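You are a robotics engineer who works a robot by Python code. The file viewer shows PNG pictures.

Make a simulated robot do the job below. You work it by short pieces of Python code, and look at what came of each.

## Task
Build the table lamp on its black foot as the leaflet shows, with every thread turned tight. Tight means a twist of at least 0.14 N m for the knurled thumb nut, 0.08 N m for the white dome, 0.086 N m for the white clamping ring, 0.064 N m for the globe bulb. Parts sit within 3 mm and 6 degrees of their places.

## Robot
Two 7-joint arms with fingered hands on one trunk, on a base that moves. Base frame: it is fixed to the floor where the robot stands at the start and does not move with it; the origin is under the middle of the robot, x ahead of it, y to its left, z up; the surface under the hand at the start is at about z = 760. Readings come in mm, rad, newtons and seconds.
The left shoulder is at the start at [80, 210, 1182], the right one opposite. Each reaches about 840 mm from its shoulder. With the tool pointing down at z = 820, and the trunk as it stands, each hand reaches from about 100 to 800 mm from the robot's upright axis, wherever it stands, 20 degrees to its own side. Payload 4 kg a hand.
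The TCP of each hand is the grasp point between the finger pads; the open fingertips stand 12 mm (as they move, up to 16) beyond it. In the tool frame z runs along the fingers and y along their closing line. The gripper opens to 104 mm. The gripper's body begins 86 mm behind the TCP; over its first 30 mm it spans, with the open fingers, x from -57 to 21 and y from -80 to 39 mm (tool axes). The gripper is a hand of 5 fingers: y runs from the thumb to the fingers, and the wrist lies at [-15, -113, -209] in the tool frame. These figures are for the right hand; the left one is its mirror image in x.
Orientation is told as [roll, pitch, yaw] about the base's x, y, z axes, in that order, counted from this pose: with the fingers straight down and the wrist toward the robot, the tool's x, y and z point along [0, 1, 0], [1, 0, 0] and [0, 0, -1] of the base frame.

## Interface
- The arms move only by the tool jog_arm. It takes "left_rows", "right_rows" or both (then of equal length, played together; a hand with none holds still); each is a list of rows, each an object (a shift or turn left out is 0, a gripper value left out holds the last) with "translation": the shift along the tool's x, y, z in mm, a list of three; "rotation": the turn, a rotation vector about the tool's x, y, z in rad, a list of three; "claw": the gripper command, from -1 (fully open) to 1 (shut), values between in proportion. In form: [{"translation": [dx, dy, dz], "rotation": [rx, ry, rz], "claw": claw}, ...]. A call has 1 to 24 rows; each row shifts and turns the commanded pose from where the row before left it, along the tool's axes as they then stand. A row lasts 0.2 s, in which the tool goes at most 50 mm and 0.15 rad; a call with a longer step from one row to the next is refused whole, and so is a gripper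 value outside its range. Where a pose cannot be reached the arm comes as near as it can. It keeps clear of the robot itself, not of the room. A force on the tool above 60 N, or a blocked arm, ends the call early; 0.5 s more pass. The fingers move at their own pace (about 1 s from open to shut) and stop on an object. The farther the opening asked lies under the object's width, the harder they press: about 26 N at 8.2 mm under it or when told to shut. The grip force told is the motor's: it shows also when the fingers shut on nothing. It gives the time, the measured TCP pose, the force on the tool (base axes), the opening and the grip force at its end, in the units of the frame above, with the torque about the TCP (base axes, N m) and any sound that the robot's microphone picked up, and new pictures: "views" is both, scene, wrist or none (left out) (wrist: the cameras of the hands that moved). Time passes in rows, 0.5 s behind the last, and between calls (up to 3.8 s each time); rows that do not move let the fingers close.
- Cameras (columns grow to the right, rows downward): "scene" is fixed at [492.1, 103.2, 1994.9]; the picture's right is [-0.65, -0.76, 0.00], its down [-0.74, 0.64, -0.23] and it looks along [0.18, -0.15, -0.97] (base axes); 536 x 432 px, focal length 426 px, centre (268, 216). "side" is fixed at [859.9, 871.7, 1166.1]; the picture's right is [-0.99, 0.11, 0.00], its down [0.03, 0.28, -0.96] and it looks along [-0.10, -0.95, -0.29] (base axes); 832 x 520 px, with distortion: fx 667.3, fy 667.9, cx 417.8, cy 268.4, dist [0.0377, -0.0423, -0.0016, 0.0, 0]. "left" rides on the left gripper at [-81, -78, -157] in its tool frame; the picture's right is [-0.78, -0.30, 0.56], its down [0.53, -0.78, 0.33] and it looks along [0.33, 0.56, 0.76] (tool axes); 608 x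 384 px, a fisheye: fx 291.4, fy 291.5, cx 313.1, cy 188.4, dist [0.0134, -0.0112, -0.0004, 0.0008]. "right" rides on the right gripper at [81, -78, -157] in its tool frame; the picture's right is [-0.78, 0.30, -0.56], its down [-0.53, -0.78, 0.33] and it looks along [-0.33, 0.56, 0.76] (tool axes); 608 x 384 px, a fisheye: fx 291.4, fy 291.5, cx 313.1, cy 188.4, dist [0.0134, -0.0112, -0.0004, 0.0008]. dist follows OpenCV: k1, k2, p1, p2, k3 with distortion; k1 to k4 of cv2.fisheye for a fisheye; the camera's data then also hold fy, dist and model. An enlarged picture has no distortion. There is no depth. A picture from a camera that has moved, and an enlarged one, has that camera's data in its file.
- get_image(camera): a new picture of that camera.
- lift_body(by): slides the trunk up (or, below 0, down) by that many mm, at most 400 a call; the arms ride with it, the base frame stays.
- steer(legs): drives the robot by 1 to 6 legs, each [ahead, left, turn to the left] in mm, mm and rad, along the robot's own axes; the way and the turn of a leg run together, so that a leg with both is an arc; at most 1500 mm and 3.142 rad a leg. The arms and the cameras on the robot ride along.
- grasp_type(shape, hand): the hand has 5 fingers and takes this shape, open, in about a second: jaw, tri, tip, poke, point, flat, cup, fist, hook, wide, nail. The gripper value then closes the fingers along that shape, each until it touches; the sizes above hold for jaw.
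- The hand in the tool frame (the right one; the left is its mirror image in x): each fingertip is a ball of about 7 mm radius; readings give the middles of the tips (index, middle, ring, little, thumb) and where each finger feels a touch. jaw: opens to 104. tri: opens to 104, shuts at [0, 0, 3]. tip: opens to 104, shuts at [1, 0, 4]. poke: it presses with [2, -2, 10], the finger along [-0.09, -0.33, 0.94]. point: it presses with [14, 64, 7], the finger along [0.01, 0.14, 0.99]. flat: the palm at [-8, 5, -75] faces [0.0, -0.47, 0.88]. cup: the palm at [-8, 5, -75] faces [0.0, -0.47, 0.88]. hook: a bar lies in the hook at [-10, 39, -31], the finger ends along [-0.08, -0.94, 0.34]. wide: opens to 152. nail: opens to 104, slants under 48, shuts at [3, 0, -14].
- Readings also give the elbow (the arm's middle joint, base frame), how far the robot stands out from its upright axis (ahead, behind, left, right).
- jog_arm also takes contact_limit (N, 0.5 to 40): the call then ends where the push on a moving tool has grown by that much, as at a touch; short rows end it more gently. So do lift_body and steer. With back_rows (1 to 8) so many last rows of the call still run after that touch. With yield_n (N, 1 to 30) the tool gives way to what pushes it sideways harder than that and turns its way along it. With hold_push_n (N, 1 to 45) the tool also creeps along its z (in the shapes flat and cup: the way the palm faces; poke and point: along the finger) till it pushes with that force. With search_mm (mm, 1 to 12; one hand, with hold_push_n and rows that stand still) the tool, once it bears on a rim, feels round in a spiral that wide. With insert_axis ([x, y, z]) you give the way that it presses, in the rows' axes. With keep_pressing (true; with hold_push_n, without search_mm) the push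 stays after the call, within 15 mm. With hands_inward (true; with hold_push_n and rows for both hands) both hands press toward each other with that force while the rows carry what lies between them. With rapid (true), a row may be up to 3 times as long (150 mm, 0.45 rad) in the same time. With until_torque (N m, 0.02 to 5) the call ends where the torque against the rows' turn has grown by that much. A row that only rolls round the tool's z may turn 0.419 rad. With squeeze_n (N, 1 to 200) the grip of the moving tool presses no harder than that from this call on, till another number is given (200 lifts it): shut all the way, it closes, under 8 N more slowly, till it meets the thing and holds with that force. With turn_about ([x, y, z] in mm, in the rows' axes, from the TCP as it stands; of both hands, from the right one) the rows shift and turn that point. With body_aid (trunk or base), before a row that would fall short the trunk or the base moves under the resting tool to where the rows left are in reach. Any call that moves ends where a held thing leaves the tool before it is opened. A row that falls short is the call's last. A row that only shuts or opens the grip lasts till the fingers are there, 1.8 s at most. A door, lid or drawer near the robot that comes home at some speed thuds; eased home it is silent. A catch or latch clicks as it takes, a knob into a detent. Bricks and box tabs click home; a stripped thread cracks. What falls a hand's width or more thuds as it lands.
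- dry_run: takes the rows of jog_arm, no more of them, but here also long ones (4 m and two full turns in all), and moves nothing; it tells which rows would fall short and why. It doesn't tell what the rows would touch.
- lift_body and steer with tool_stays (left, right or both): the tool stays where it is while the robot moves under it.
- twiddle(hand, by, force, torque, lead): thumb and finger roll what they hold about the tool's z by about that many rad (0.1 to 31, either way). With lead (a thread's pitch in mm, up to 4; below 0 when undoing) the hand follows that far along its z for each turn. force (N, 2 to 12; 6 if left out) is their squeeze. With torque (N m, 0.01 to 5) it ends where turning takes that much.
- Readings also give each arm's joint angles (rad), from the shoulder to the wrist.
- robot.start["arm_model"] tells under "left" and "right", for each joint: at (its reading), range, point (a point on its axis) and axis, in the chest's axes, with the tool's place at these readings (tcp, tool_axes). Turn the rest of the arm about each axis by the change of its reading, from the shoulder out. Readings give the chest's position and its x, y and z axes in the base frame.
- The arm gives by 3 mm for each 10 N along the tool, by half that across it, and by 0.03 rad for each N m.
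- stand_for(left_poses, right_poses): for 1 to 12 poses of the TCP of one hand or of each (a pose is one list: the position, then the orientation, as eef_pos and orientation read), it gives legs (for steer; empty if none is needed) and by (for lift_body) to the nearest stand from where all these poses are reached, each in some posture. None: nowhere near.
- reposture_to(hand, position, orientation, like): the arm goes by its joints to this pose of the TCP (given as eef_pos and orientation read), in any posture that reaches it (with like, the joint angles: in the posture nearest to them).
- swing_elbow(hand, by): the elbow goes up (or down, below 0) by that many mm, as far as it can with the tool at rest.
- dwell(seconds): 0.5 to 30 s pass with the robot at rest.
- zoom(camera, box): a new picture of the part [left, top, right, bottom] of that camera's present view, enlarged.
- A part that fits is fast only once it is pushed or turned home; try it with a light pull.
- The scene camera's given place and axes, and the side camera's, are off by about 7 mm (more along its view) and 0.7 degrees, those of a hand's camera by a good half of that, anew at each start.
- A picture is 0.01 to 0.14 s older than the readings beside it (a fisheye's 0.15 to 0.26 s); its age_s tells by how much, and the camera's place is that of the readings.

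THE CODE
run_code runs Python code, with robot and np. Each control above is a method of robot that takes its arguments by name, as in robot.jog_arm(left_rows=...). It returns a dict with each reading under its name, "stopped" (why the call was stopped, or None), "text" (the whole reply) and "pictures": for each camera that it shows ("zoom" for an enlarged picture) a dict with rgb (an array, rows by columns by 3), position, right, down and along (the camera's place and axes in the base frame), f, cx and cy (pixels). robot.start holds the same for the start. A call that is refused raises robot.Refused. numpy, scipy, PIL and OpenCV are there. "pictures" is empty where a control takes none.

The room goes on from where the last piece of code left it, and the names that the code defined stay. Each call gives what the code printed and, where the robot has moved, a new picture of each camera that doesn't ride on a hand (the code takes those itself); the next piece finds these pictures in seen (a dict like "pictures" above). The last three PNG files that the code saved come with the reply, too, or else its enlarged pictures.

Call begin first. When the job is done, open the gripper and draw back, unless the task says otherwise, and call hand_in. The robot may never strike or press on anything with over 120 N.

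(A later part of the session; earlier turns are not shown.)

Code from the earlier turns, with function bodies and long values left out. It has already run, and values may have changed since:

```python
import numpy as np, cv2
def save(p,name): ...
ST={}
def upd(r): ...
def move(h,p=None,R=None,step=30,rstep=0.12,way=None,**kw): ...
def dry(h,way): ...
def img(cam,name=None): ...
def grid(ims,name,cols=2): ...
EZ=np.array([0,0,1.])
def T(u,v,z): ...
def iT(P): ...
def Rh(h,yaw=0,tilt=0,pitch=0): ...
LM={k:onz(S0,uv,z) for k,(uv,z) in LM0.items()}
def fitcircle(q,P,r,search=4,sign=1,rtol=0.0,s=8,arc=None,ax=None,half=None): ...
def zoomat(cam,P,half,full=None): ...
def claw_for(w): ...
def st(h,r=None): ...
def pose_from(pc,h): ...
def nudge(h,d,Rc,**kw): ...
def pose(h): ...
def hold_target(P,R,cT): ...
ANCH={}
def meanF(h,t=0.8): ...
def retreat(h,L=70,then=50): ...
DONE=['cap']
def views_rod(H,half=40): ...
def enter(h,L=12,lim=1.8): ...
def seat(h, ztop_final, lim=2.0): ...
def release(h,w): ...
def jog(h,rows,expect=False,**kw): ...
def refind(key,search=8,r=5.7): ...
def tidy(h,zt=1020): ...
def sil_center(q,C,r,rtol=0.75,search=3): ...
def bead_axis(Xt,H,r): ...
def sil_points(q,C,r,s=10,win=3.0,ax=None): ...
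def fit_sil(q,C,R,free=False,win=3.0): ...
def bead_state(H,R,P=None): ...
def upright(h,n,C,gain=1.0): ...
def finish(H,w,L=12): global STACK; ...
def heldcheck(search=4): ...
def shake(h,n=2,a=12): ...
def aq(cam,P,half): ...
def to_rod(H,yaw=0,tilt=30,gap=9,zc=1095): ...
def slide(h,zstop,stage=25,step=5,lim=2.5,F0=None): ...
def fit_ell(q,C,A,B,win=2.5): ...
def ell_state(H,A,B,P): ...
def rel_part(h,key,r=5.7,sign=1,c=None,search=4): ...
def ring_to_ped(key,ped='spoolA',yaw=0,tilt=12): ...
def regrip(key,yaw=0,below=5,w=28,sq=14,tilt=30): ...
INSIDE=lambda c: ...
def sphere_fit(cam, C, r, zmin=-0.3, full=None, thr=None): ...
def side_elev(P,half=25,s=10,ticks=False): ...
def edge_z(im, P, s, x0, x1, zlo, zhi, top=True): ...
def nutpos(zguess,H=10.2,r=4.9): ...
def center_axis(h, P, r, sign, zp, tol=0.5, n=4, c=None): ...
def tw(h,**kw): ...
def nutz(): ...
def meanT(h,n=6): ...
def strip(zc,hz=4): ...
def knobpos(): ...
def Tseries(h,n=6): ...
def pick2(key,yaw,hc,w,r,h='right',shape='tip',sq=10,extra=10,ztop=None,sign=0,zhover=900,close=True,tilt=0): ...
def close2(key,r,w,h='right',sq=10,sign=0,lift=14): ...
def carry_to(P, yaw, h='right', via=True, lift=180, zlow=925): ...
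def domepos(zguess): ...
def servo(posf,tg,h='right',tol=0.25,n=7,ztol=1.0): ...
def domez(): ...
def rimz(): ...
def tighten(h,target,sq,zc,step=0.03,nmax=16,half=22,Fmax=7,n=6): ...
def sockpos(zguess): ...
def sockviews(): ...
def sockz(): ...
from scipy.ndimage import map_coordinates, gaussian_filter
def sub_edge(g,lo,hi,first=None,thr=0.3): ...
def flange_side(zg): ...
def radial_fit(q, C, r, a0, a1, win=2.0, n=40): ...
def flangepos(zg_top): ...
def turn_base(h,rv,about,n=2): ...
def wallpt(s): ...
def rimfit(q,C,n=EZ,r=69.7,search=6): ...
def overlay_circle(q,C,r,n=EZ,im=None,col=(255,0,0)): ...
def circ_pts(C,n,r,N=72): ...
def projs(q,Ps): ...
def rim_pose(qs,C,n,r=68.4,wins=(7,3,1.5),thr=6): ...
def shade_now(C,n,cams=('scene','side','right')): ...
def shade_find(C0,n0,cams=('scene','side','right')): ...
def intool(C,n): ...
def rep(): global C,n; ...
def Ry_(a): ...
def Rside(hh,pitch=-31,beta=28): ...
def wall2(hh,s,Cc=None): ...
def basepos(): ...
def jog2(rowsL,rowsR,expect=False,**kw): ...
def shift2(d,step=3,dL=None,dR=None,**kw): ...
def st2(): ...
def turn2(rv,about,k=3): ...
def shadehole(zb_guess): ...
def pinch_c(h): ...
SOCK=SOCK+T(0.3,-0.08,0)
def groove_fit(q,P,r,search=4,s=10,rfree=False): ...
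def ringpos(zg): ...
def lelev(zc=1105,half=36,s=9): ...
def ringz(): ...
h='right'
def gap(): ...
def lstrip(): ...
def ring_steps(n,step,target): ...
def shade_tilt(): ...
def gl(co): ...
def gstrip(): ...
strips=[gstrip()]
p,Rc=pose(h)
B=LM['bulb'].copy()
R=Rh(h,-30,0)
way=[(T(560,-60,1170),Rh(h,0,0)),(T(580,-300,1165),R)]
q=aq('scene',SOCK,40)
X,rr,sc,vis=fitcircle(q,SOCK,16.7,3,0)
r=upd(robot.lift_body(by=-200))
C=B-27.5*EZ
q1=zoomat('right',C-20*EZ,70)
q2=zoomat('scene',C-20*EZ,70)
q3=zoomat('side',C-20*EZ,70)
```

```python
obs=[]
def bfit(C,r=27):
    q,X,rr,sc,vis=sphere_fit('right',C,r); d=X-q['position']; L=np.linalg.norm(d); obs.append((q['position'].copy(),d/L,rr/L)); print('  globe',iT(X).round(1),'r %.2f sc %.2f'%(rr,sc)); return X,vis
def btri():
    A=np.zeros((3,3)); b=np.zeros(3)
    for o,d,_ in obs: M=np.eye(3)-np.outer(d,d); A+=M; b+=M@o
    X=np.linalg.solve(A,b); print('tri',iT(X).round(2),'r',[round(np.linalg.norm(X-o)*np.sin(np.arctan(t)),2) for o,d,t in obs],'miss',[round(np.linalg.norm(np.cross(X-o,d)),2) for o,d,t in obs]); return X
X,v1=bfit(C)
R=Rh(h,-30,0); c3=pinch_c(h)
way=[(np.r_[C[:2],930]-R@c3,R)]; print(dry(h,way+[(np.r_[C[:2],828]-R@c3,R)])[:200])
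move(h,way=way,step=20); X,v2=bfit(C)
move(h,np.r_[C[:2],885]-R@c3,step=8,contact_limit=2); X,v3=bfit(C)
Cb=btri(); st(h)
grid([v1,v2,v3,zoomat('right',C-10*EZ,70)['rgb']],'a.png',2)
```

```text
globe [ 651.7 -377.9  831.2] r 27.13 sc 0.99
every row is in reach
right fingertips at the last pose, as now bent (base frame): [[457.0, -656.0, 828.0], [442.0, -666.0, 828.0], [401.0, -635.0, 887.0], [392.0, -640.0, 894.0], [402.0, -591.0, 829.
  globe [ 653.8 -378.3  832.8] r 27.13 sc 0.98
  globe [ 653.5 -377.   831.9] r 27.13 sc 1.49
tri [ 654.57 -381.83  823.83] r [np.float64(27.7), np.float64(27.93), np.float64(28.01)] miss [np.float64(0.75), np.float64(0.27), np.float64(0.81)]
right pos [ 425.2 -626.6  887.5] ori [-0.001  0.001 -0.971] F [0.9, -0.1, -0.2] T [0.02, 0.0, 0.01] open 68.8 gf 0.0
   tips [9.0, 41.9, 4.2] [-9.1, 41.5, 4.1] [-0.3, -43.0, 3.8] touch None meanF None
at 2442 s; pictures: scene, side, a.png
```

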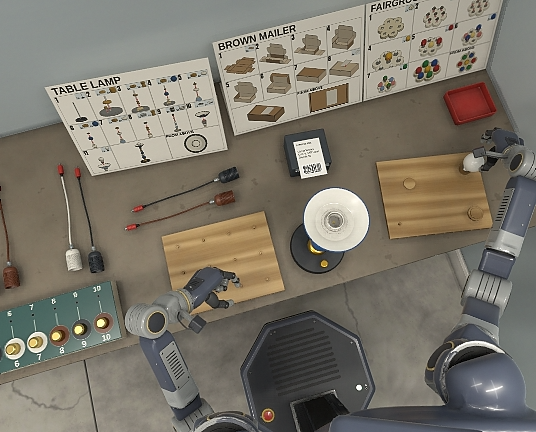

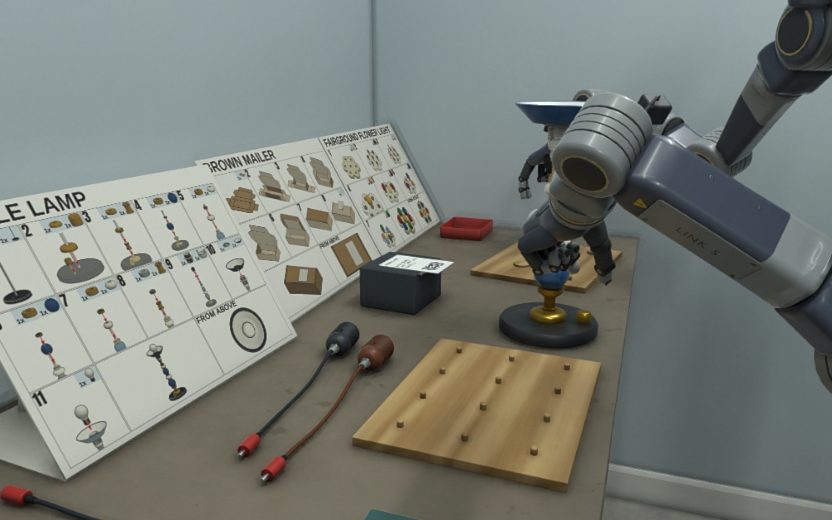

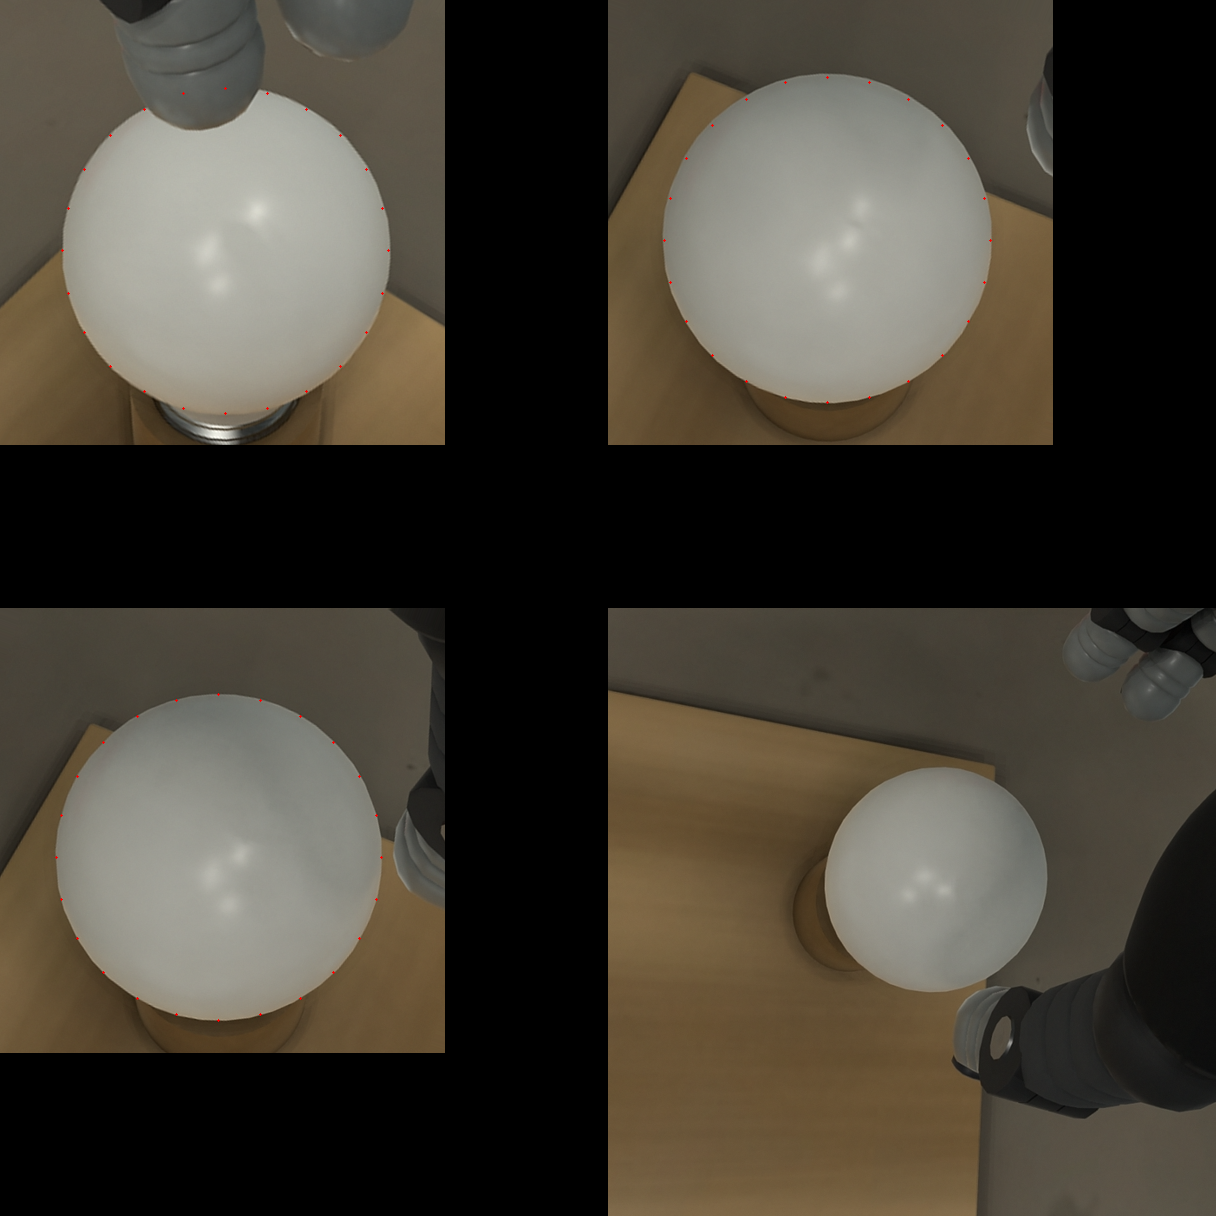

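```python
obs=[]; vs=[]; C=T(654,-379,830)
for yaw in (-75,-5,-35):
    R=Rh(h,yaw,0); way=[(np.r_[C[:2],890]-R@c3,R)]; t=dry(h,way); print(yaw,t[:80])
    if not t.startswith('every'): continue
    move(h,way=way,step=10,rstep=0.12); upd(robot.dwell(seconds=0.5)); X,v=bfit(C); vs.append(v)
Cb=btri(); st(h); print(iT(ST['right_elbow']))
q,X,rr,sc,vis=sphere_fit('scene',Cb,27.3); print('scene',iT(X),rr,sc)
grid(vs+[vis],'a.png',2)
```

```text
-75 every row is in reach
right fingertips at the last pose, as now bent (base frame
  globe [ 653.8 -378.1  829.7] r 27.13 sc 0.78
-5 every row is in reach
right fingertips at the last pose, as now bent (base frame
  globe [ 654.4 -378.7  830. ] r 27.13 sc 0.77
-35 every row is in reach
right fingertips at the last pose, as now bent (base frame
  globe [ 654.3 -379.4  830.2] r 27.13 sc 0.79
tri [ 654.12 -378.17  831.26] r [np.float64(26.82), np.float64(26.83), np.float64(26.81)] miss [np.float64(0.68), np.float64(0.1), np.float64(0.64)]
right pos [ 426.7 -623.7  895.1] ori [ 0.004  0.    -1.063] F [0.0, 0.8, 0.7] T [-0.03, 0.0, -0.03] open 68.8 gf 0.0
   tips [9.0, 41.9, 4.2] [-9.1, 41.5, 4.1] [-0.3, -43.0, 3.8] touch None meanF [0.4, 0.01, 0.32]
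[ 305.23131609 -174.83804985 1013.5       ]
scene [ 654.04315892 -378.93992406  831.70049904] 27.430000000000007 1.0040041202267194
at 2449 s; pictures: scene, side, a.png
```

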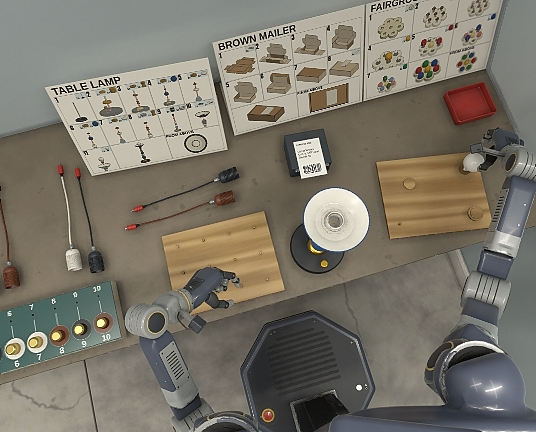

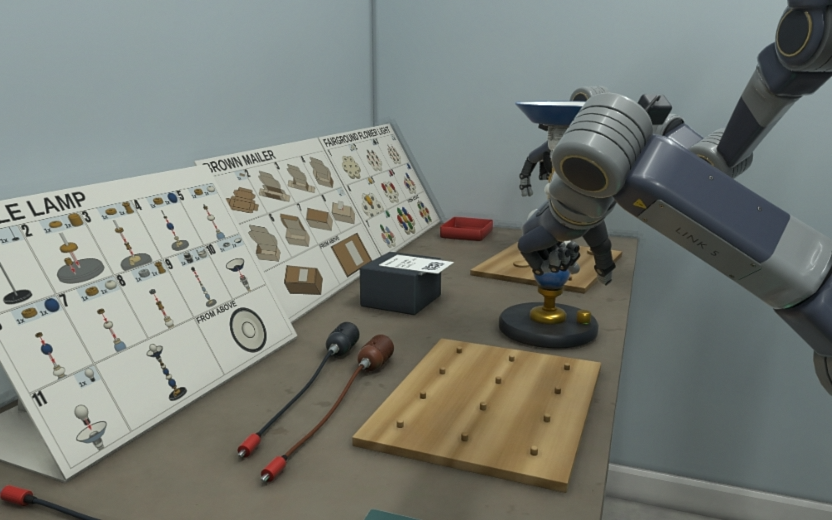

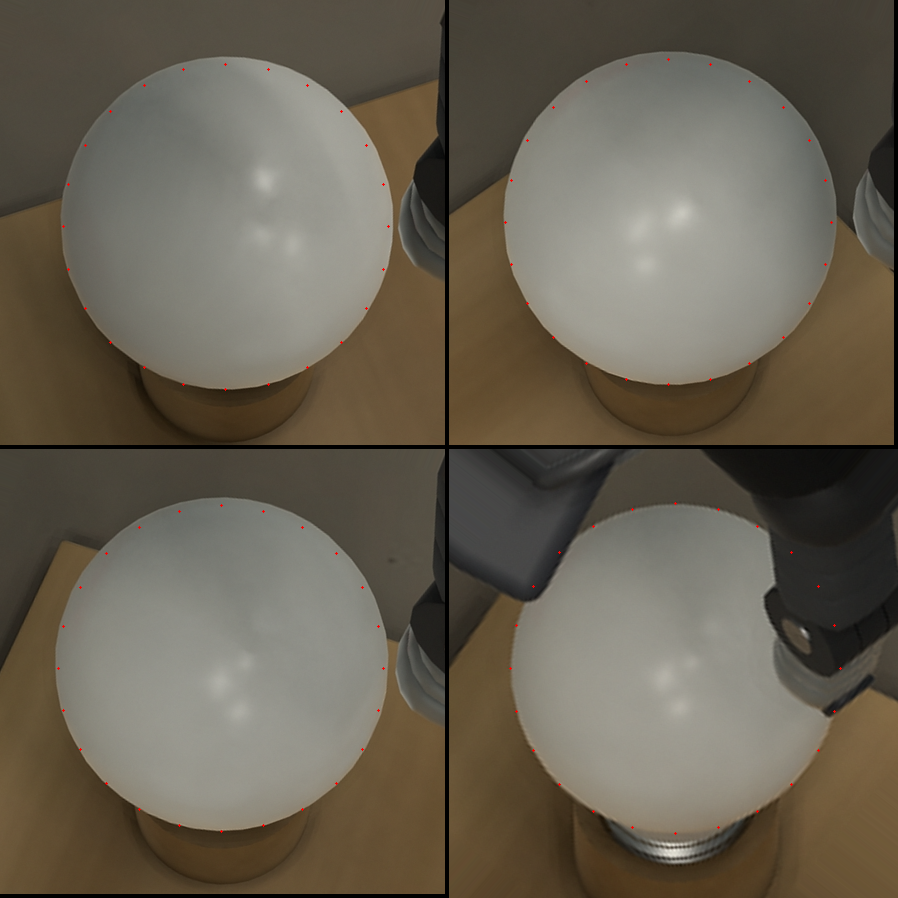

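```python
def cone_fit(q,C,r,search=4,arc=None,tol=0.35):
    # silhouette of a sphere as a cone of rays: returns apex, axis, half angle, share of inliers, picture
    o=q['position']; d=C-o; L=np.linalg.norm(d); d=d/L; e1=np.cross(d,EZ); e1/=np.linalg.norm(e1); e2=np.cross(d,e1)
    rgb=np.stack([gaussian_filter(q['rgb'][...,k].astype(float),0.8) for k in range(3)],-1)
    an=np.radians(np.arange(0,360,3.) if arc is None else np.arange(arc[0],arc[1],2.)); rs=np.arange(r-search,r+search,0.05); pts=[]
    for a in an:
        u=np.cos(a)*e1+np.sin(a)*e2; uv=projs(q,C+rs[:,None]*u)
        v=np.stack([map_coordinates(rgb[...,k],[uv[:,1],uv[:,0]],order=1,mode='nearest') for k in range(3)],-1)
        gr=np.linalg.norm(gaussian_filter(np.gradient(v,axis=0),(2,0)),axis=1); k=np.argmax(gr); pts.append(rs[k]*np.array([np.cos(a),np.sin(a)]))
    pts=np.array(pts); rng=np.random.default_rng(0); best=None
    def circ(P):
        s=np.linalg.lstsq(np.c_[2*P,np.ones(len(P))],(P**2).sum(1),rcond=None)[0]; return s[:2],np.sqrt(max(s[2]+s[:2]@s[:2],1e-9))
    for i in range(400):
        c,rr=circ(pts[rng.choice(len(pts),3,replace=False)])
        if abs(rr-r)>0.08*r: continue
        m=np.abs(np.linalg.norm(pts-c,axis=1)-rr)<tol
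        if best is None or m.sum()>best.sum(): best=m
    for i in range(2): c,rr=circ(pts[best]); best=np.abs(np.linalg.norm(pts-c,axis=1)-rr)<tol
    X=C+c[0]*e1+c[1]*e2; ax=(X-o)/np.linalg.norm(X-o); al=np.arctan(rr/np.linalg.norm(X-o))
    vis=q['rgb'].copy(); uv=projs(q,C+pts[:,:1]*e1+pts[:,1:]*e2)
    for (x,y),m in zip(uv,best): cv2.circle(vis,(int(round(x)),int(round(y))),1,(0,255,0) if m else (255,0,0),-1)
    return o,ax,al,best.mean(),vis
obs=[]; vs=[]; C=T(654,-379.5,832)
for yaw in (-35,-75,-5,-30):
    R=Rh(h,yaw,0); move(h,np.r_[C[:2],890]-R@c3,R,step=10,rstep=0.12); upd(robot.dwell(seconds=0.5))
    o,ax,al,fr,v=cone_fit(zoomat('right',C,42),C,27.5); obs.append((o,ax,np.tan(al))); vs.append(v); print(yaw,fr,iT(o+ax*27.5/np.sin(al)).round(2))
Cb=btri(); grid(vs,'a.png',2)
```

```text
-35 1.0 [ 654.7  -379.03  831.06]
-75 1.0 [ 654.71 -378.34  831.08]
-5 0.9583333333333334 [ 653.66 -379.14  831.19]
-30 0.9583333333333334 [ 654.14 -379.54  831.89]
tri [ 654.42 -379.72  829.75] r [np.float64(27.66), np.float64(27.7), np.float64(27.69), np.float64(27.72)] miss [np.float64(0.4), np.float64(0.73), np.float64(0.26), np.float64(0.77)]
at 2457 s; pictures: scene, side, a.png
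```

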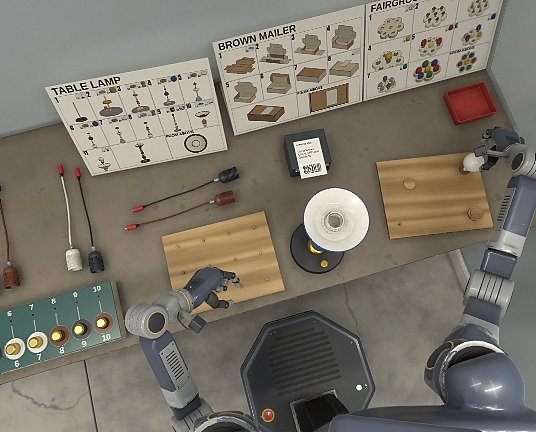

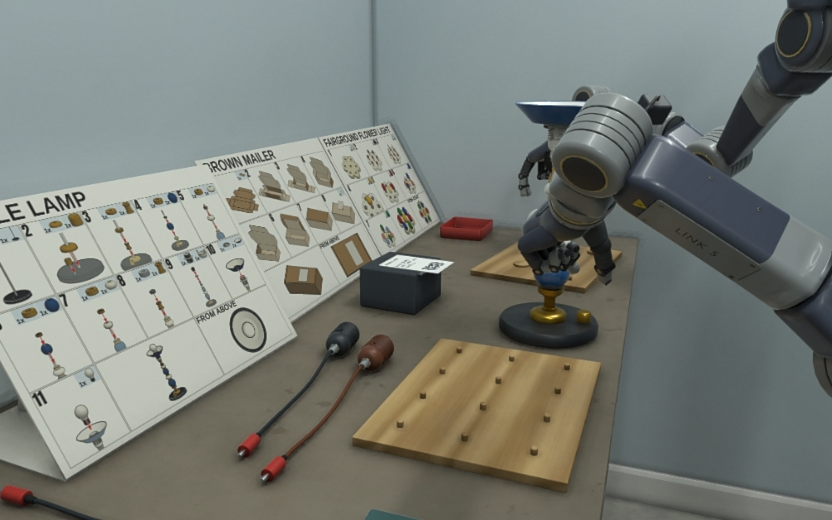

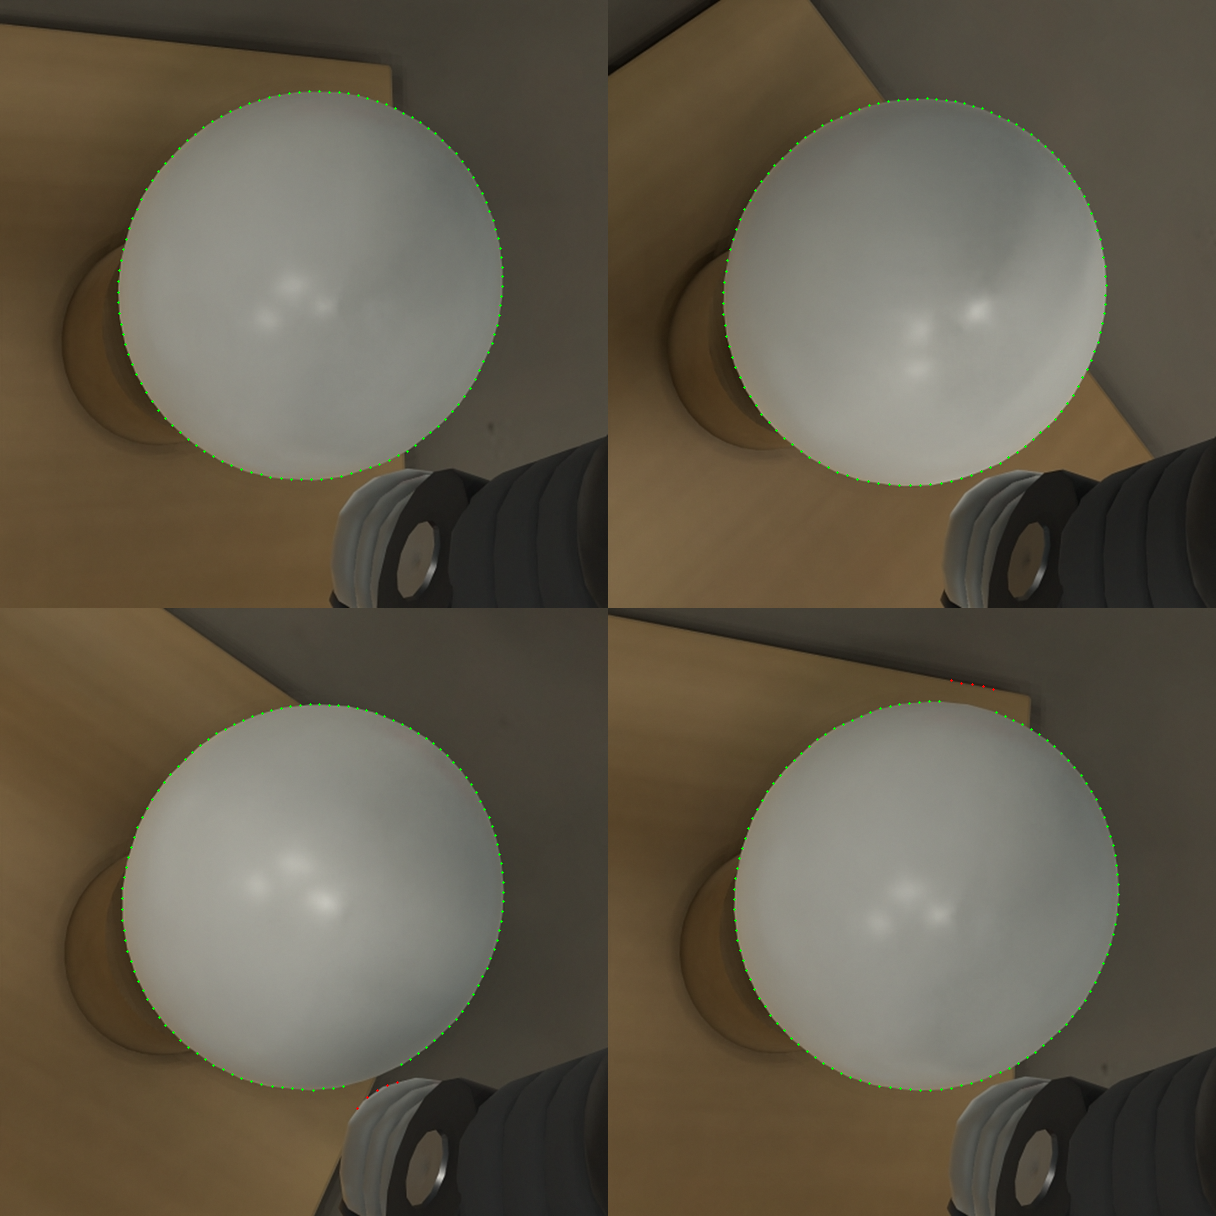

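```python
RB=27.5; Cb=T(654.3,-379.2,831); cB=np.array([0,-0.3,1.0])
def bulb_tool(Cg,search=5):
    full=img(h); p,Rc=pose_from(full,h); o,ax,al,fr,v=cone_fit(zoomat(h,Cg,44,full),Cg,RB,search)
    X=o+ax*RB/np.sin(al); ct=Rc.T@(X-p); print('  globe',iT(X).round(1),'in tool',ct.round(2),'inl %.2f'%fr); return X,ct,Rc,v
R=Rh(h,-30,0)
move(h,Cb+30*EZ-R@cB,R,step=6,contact_limit=2); upd(robot.dwell(seconds=0.5)); X,ct,Rc,v1=bulb_tool(Cb)
nudge(h,Rc@np.r_[(ct-cB)[:2],0],Rc)
p,Rc=pose(h); move(h,p-(ct[2]-cB[2]-8)*EZ,step=4,contact_limit=2); upd(robot.dwell(seconds=0.5)); X,ct,Rc,v2=bulb_tool(Cb)
nudge(h,Rc@(ct-cB),Rc,contact_limit=2); upd(robot.dwell(seconds=0.5)); X,ct,Rc,v3=bulb_tool(Cb); st(h)
grid([v1,v2,v3,zoomat('scene',Cb,70)['rgb']],'a.png',2)
```

```text
globe [ 652.8 -379.2  830.8] in tool [ 0.06 -0.58 29.4 ] inl 0.96
  globe [ 653.9 -379.3  831.4] in tool [ 0.17 -0.29  9.62] inl 0.70
  globe [ 654.1 -380.5  831.8] in tool [-0.17 -0.5   0.62] inl 0.65
right pos [ 426.  -623.8  832.6] ori [-0.004  0.004 -0.965] F [0.7, 0.3, 0.1] T [0.01, 0.01, -0.01] open 68.8 gf 0.0
   tips [9.0, 41.9, 4.2] [-9.1, 41.5, 4.1] [-0.3, -43.0, 3.8] touch None meanF [0.1, -0.02, -0.09]
at 2463 s; pictures: scene, side, a.png
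```

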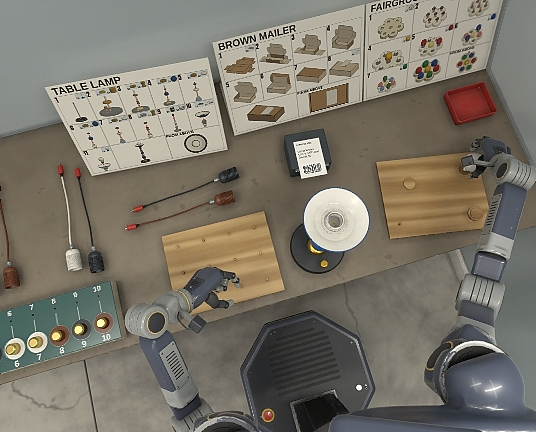

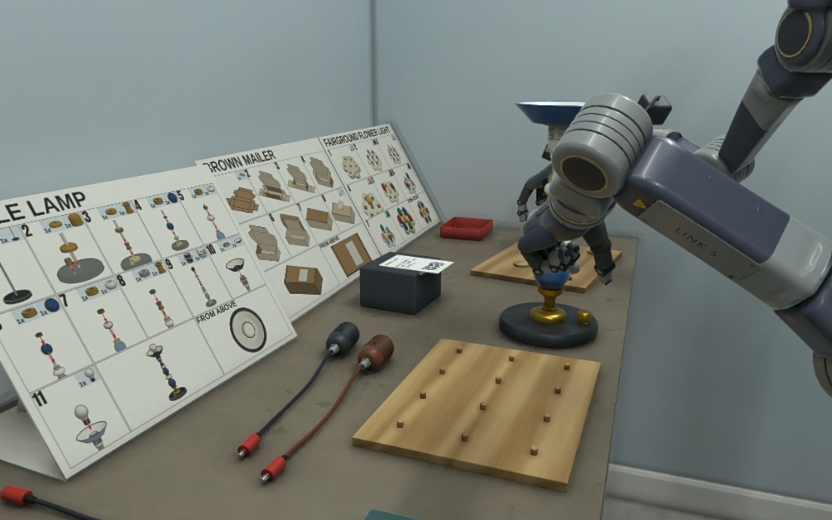

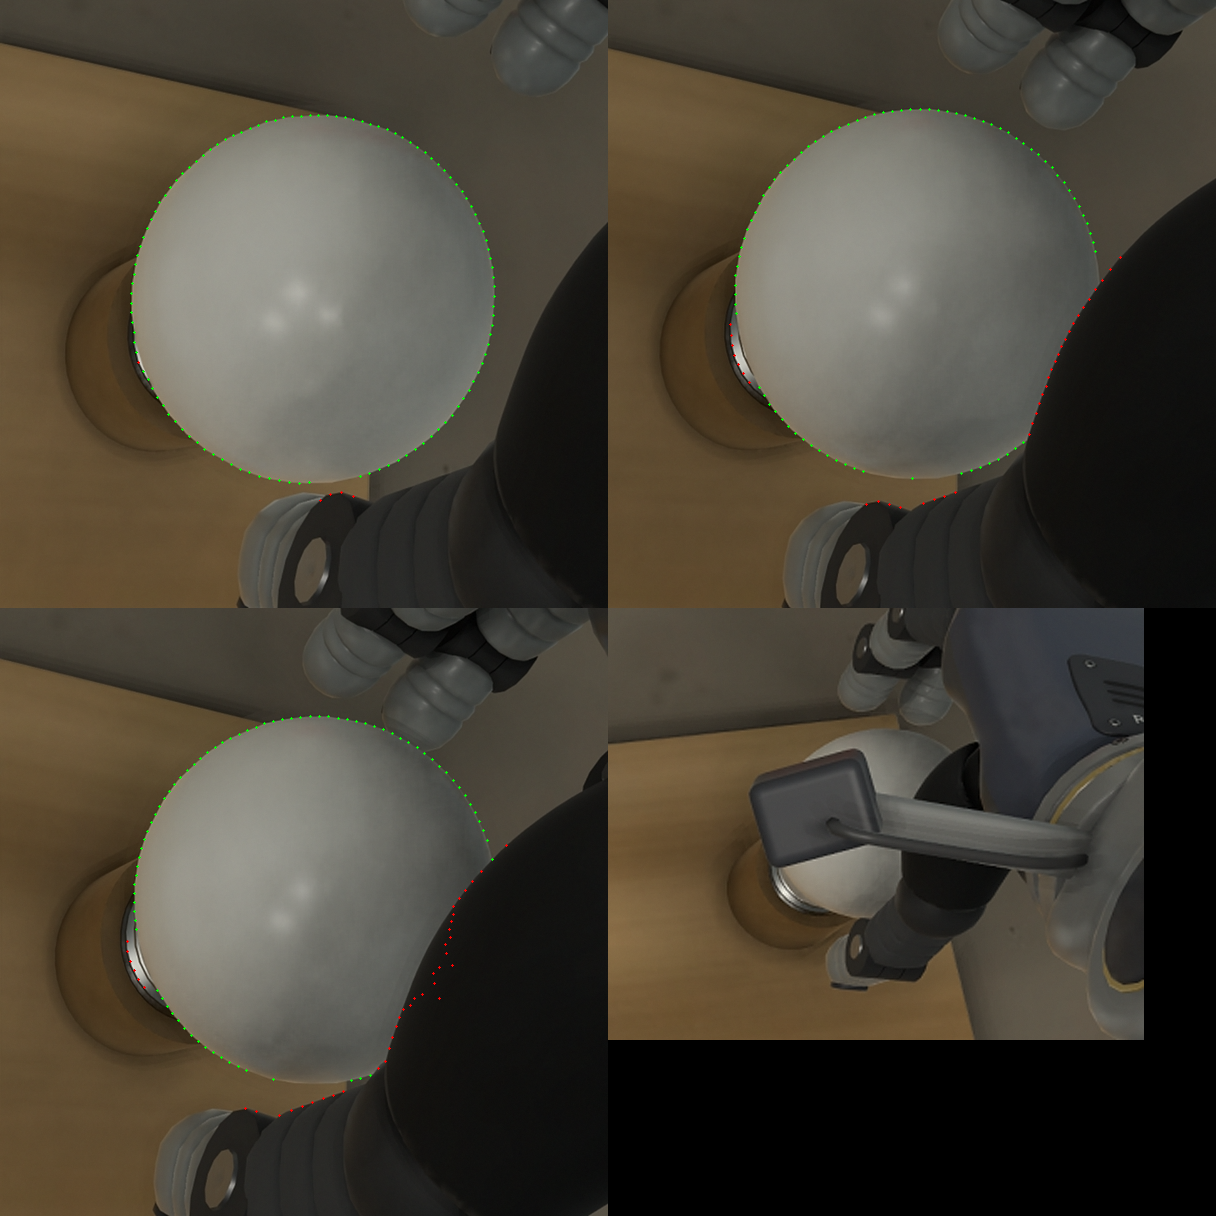

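```python
r=jog(h,[{'claw':1}]+[{}]*2,squeeze_n=3); st(h,r); print(ST['right_fingertips'])
r=jog(h,[{'claw':1}]+[{}]*3,squeeze_n=7); st(h,r); print(ST['right_fingertips'])
X,ct,Rc,v1=bulb_tool(Cb)
tc=ST.get('right_touch'); assert tc and tc[0] is not None and tc[1] is not None and tc[4] is not None
p,Rc=pose(h); r=move(h,p+6*EZ,step=1.5,contact_limit=3); upd(robot.dwell(seconds=0.5)); st(h); X,ct,Rc,v2=bulb_tool(X+6*EZ)
p,Rc=pose(h); r=move(h,p+30*EZ,step=3,contact_limit=3); upd(robot.dwell(seconds=0.5)); st(h); X,ct,Rc,v3=bulb_tool(X+30*EZ); print(meanF(h))
grid([v1,v2,v3,zoomat('scene',X-25*EZ,70)['rgb']],'a.png',2)
```

```text
right pos [ 426.  -623.8  832.8] ori [-0.004  0.004 -0.965] F [-0.6, 0.6, 0.5] T [-0.05, 0.02, -0.02] open 48.6 gf 2.7
   tips [8.9, 31.1, 3.4] [-8.9, 30.9, 3.4] [0.6, -32.8, 3.0] touch [[7.5, 24.7, 4.5], [-7.1, 24.9, 3.3], None, None, [1.0, -26.5, 2.6]] meanF [0.35, 0.13, 0.18]
[[8.9, 31.1, 3.4], [-8.9, 30.9, 3.4], [-25.3, -6.8, -59.4], [-36.1, -7.5, -65.3], [0.6, -32.8, 3.0]]
right pos [ 426.  -623.9  832.8] ori [-0.004  0.004 -0.965] F [0.6, -0.6, 0.5] T [0.02, 0.01, -0.01] open 46.6 gf 7.4
   tips [8.9, 30.7, 4.1] [-8.0, 29.5, 3.5] [0.6, -32.8, 3.0] touch [[8.6, 25.0, 4.0], [-6.9, 24.3, 4.0], None, None, [0.6, -28.2, 2.0]] meanF [-0.09, -0.07, 0.42]
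[[8.9, 30.7, 4.1], [-8.0, 29.5, 3.5], [-25.4, -4.0, -64.8], [-36.7, -5.6, -69.3], [0.6, -32.8, 3.0]]
  globe [ 654.4 -379.9  831.5] in tool [ 0.45 -0.6   1.1 ] inl 0.55
right pos [ 426.  -624.3  838.5] ori [-0.004  0.004 -0.965] F [0.2, -0.5, -0.7] T [0.0, 0.01, 0.0] open 46.3 gf 7.0
   tips [8.9, 30.7, 4.1] [-8.0, 29.5, 3.5] [0.6, -32.8, 3.0] touch [[7.9, 25.2, 4.0], [-7.9, 24.7, 3.9], None, None, [1.7, -27.2, 2.3]] meanF [-0.27, 0.1, -0.27]
  globe [ 653.8 -378.5  837.7] in tool [ 0.53 -0.73  1.11] inl 0.56
right pos [ 425.8 -622.8  868.7] ori [-0.003  0.003 -0.964] F [-0.4, 0.4, -0.7] T [-0.02, -0.02, 0.0] open 46.3 gf 6.9
   tips [8.9, 30.7, 4.1] [-8.0, 29.5, 3.5] [0.6, -32.8, 3.0] touch [[8.6, 24.9, 3.6], [-7.0, 24.6, 4.1], None, None, [1.3, -27.8, 2.5]] meanF [0.09, -0.05, -0.18]
  globe [ 653.5 -377.7  867. ] in tool [ 0.54 -0.71  1.17] inl 0.56
[-0.03 -0.03 -0.29]
at 2471 s; pictures: scene, side, a.png
```

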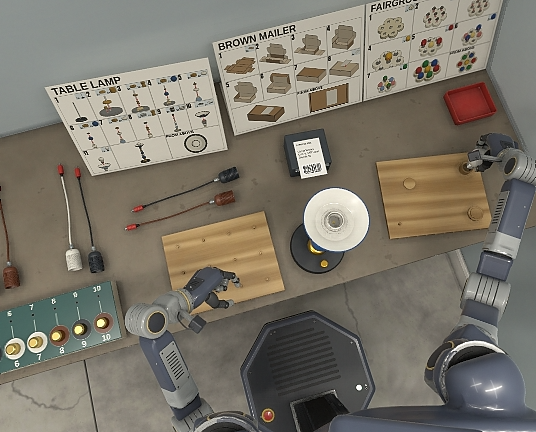

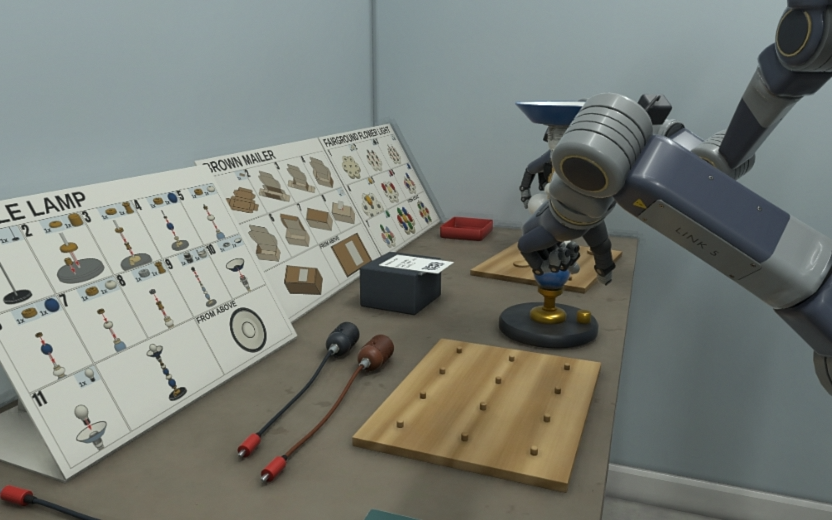

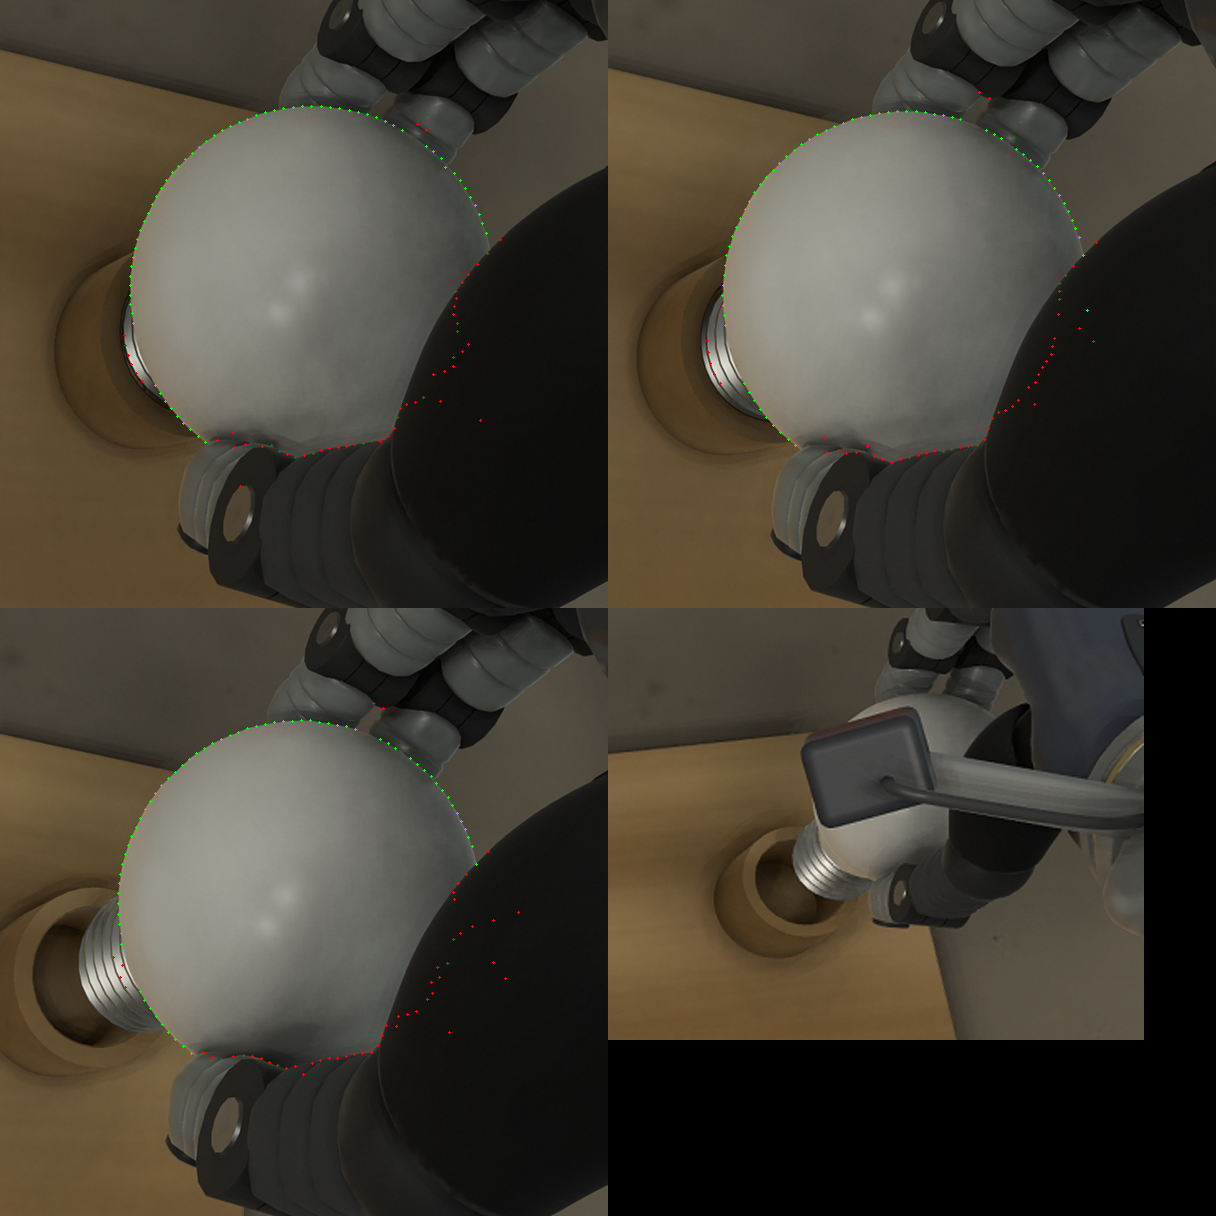

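```python
cB=ct.copy()
def bcheck():
    p,Rc=pose(h); return bulb_tool(p+Rc@cB)
p,Rc=pose(h); move(h,T(620,-340,975),step=10); bcheck()
r=upd(robot.lift_body(by=200)); print(r['stopped'],ST['chest position']); st(h,r); bcheck()
R=Rh(h,15,0); tg=np.r_[SOCK[:2],1200]-R@cB
way=[(T(580,-200,1215),Rh(h,-15,0)),(T(555,20,1215),Rh(h,8,0)),(tg+12*EZ,R),(tg,R)]
t=dry(h,way); print(t[:200])
if t.startswith('every'):
    move(h,way=way[:3],step=16,rstep=0.07); move(h,way=way[3:],step=4,contact_limit=2); upd(robot.dwell(seconds=0.5)); bcheck(); st(h)
    save(side_elev(np.r_[SOCK[:2],1170],70,6,True)[0],'b.png')
```

```text
globe [ 619.3 -339.2  974.5] in tool [ 0.07 -0.84  0.53] inl 0.61
None [209.0, 151.8, 1417.1]
right pos [ 412.8 -572.1 1175.7] ori [-0.004  0.004 -0.965] F [0.0, 0.4, -0.6] T [0.02, 0.01, 0.01] open 46.7 gf 6.8
   tips [8.9, 30.7, 4.1] [-8.8, 30.0, 3.2] [-0.2, -32.9, 3.8] touch [[7.8, 25.5, 4.8], [-8.2, 25.0, 3.1], None, None, [1.1, -26.7, 2.2]] meanF None
  globe [ 620.9 -340.1 1171.9] in tool [ 0.05 -0.24  1.51] inl 0.55
every row is in reach
right fingertips at the last pose, as now bent (base frame): [[577.0, -125.0, 1198.0], [574.0, -143.0, 1198.0], [537.0, -152.0, 1267.0], [534.0, -164.0, 1273.0], [514.0, -122.0, 
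  globe [ 549.2  120.4 1199.3] in tool [ 0.06 -0.35  1.37] inl 0.46
right pos [ 547.8 -128.9 1200.1] ori [-0.001  0.003 -0.183] F [-0.4, 0.4, -0.6] T [-0.01, 0.0, -0.01] open 46.7 gf 6.5
   tips [8.9, 30.7, 4.1] [-8.8, 30.0, 3.2] [-0.2, -32.9, 3.8] touch [[8.2, 24.7, 4.3], [-8.4, 25.1, 4.0], None, None, [0.7, -26.6, 3.1]] meanF [-0.46, -0.06, -0.17]
at 2487 s; pictures: scene, side, b.png
```

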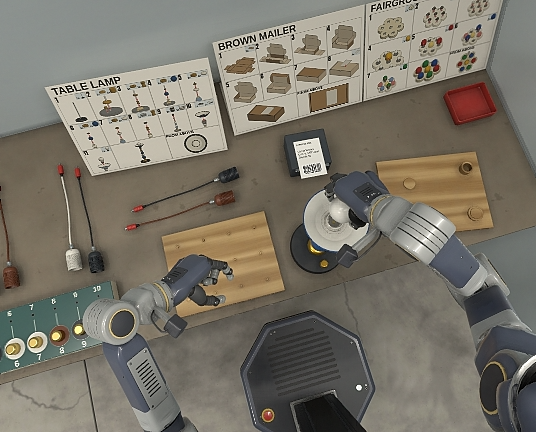

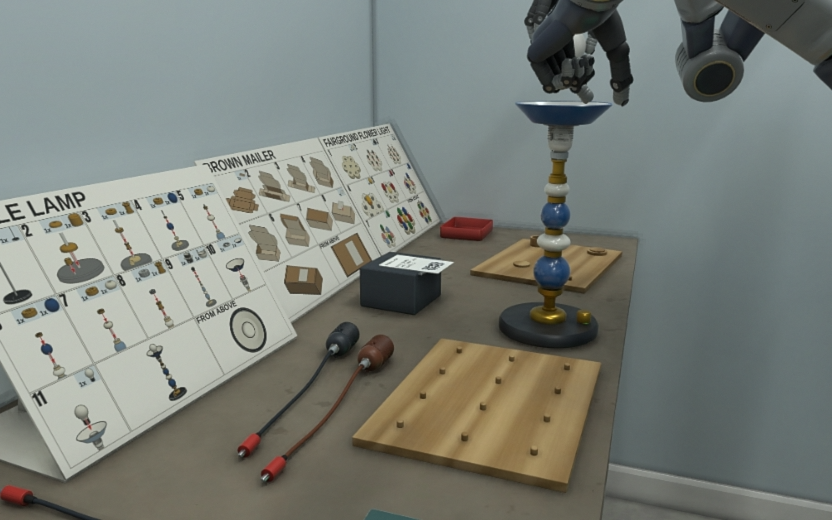

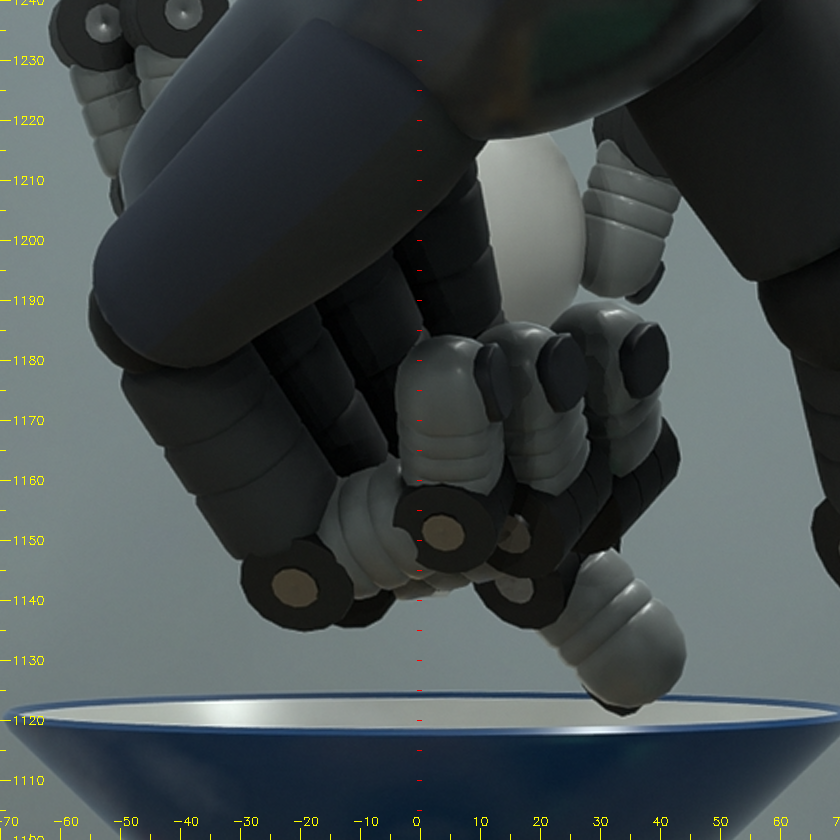

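```python
RL=Rh('left',-25,35); way=[(T(385,380,1145),RL),(T(385,290,1130),RL)]
t=dry('left',way); print(t[:300])
if t.startswith('every'): move('left',way=way,step=15,contact_limit=4)
upd(robot.dwell(seconds=0.5)); st('left'); st(h)
ql=zoomat('left',SOCK+35*EZ,80); print(iT(ql['position']))
grid([side_elev(np.r_[SOCK[:2],1170],70,6,True)[0],ql['rgb']],'a.png',2)
print(ANCH.keys())
```

```text
every row is in reach
left fingertips at the last pose, as now bent (base frame): [[485.0, 76.0, 1127.0], [497.0, 120.0, 1163.0], [509.0, 133.0, 1161.0], [518.0, 142.0, 1160.0], [457.0, 111.0, 1128.0]]
left pos [ 473.8   94.9 1128.9] ori [-0.611 -0.005 -0.884] F [-0.1, -0.6, -0.8] T [-0.01, -0.02, 0.02] open 30.6 gf 0.1
   tips [0.2, 22.1, 4.2] [8.7, -3.6, -47.2] [0.4, -23.0, 3.0] touch None meanF [-0.23, -0.13, 0.0]
right pos [ 547.9 -128.6 1200.1] ori [-0.001  0.003 -0.183] F [-0.1, 0.3, -0.4] T [-0.01, -0.05, 0.02] open 46.5 gf 6.6
   tips [8.9, 30.7, 4.1] [-8.8, 30.0, 3.2] [-0.2, -32.9, 3.8] touch [[8.2, 24.4, 4.3], [-8.2, 25.3, 3.7], None, None, [1.6, -26.9, 3.5]] meanF [0.03, 0.18, -0.55]
[ 318.44441208  347.95587878 1309.29537011]
dict_keys(['scene', 'right', 'side', 'left'])
at 2497 s; pictures: scene, side, a.png
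```

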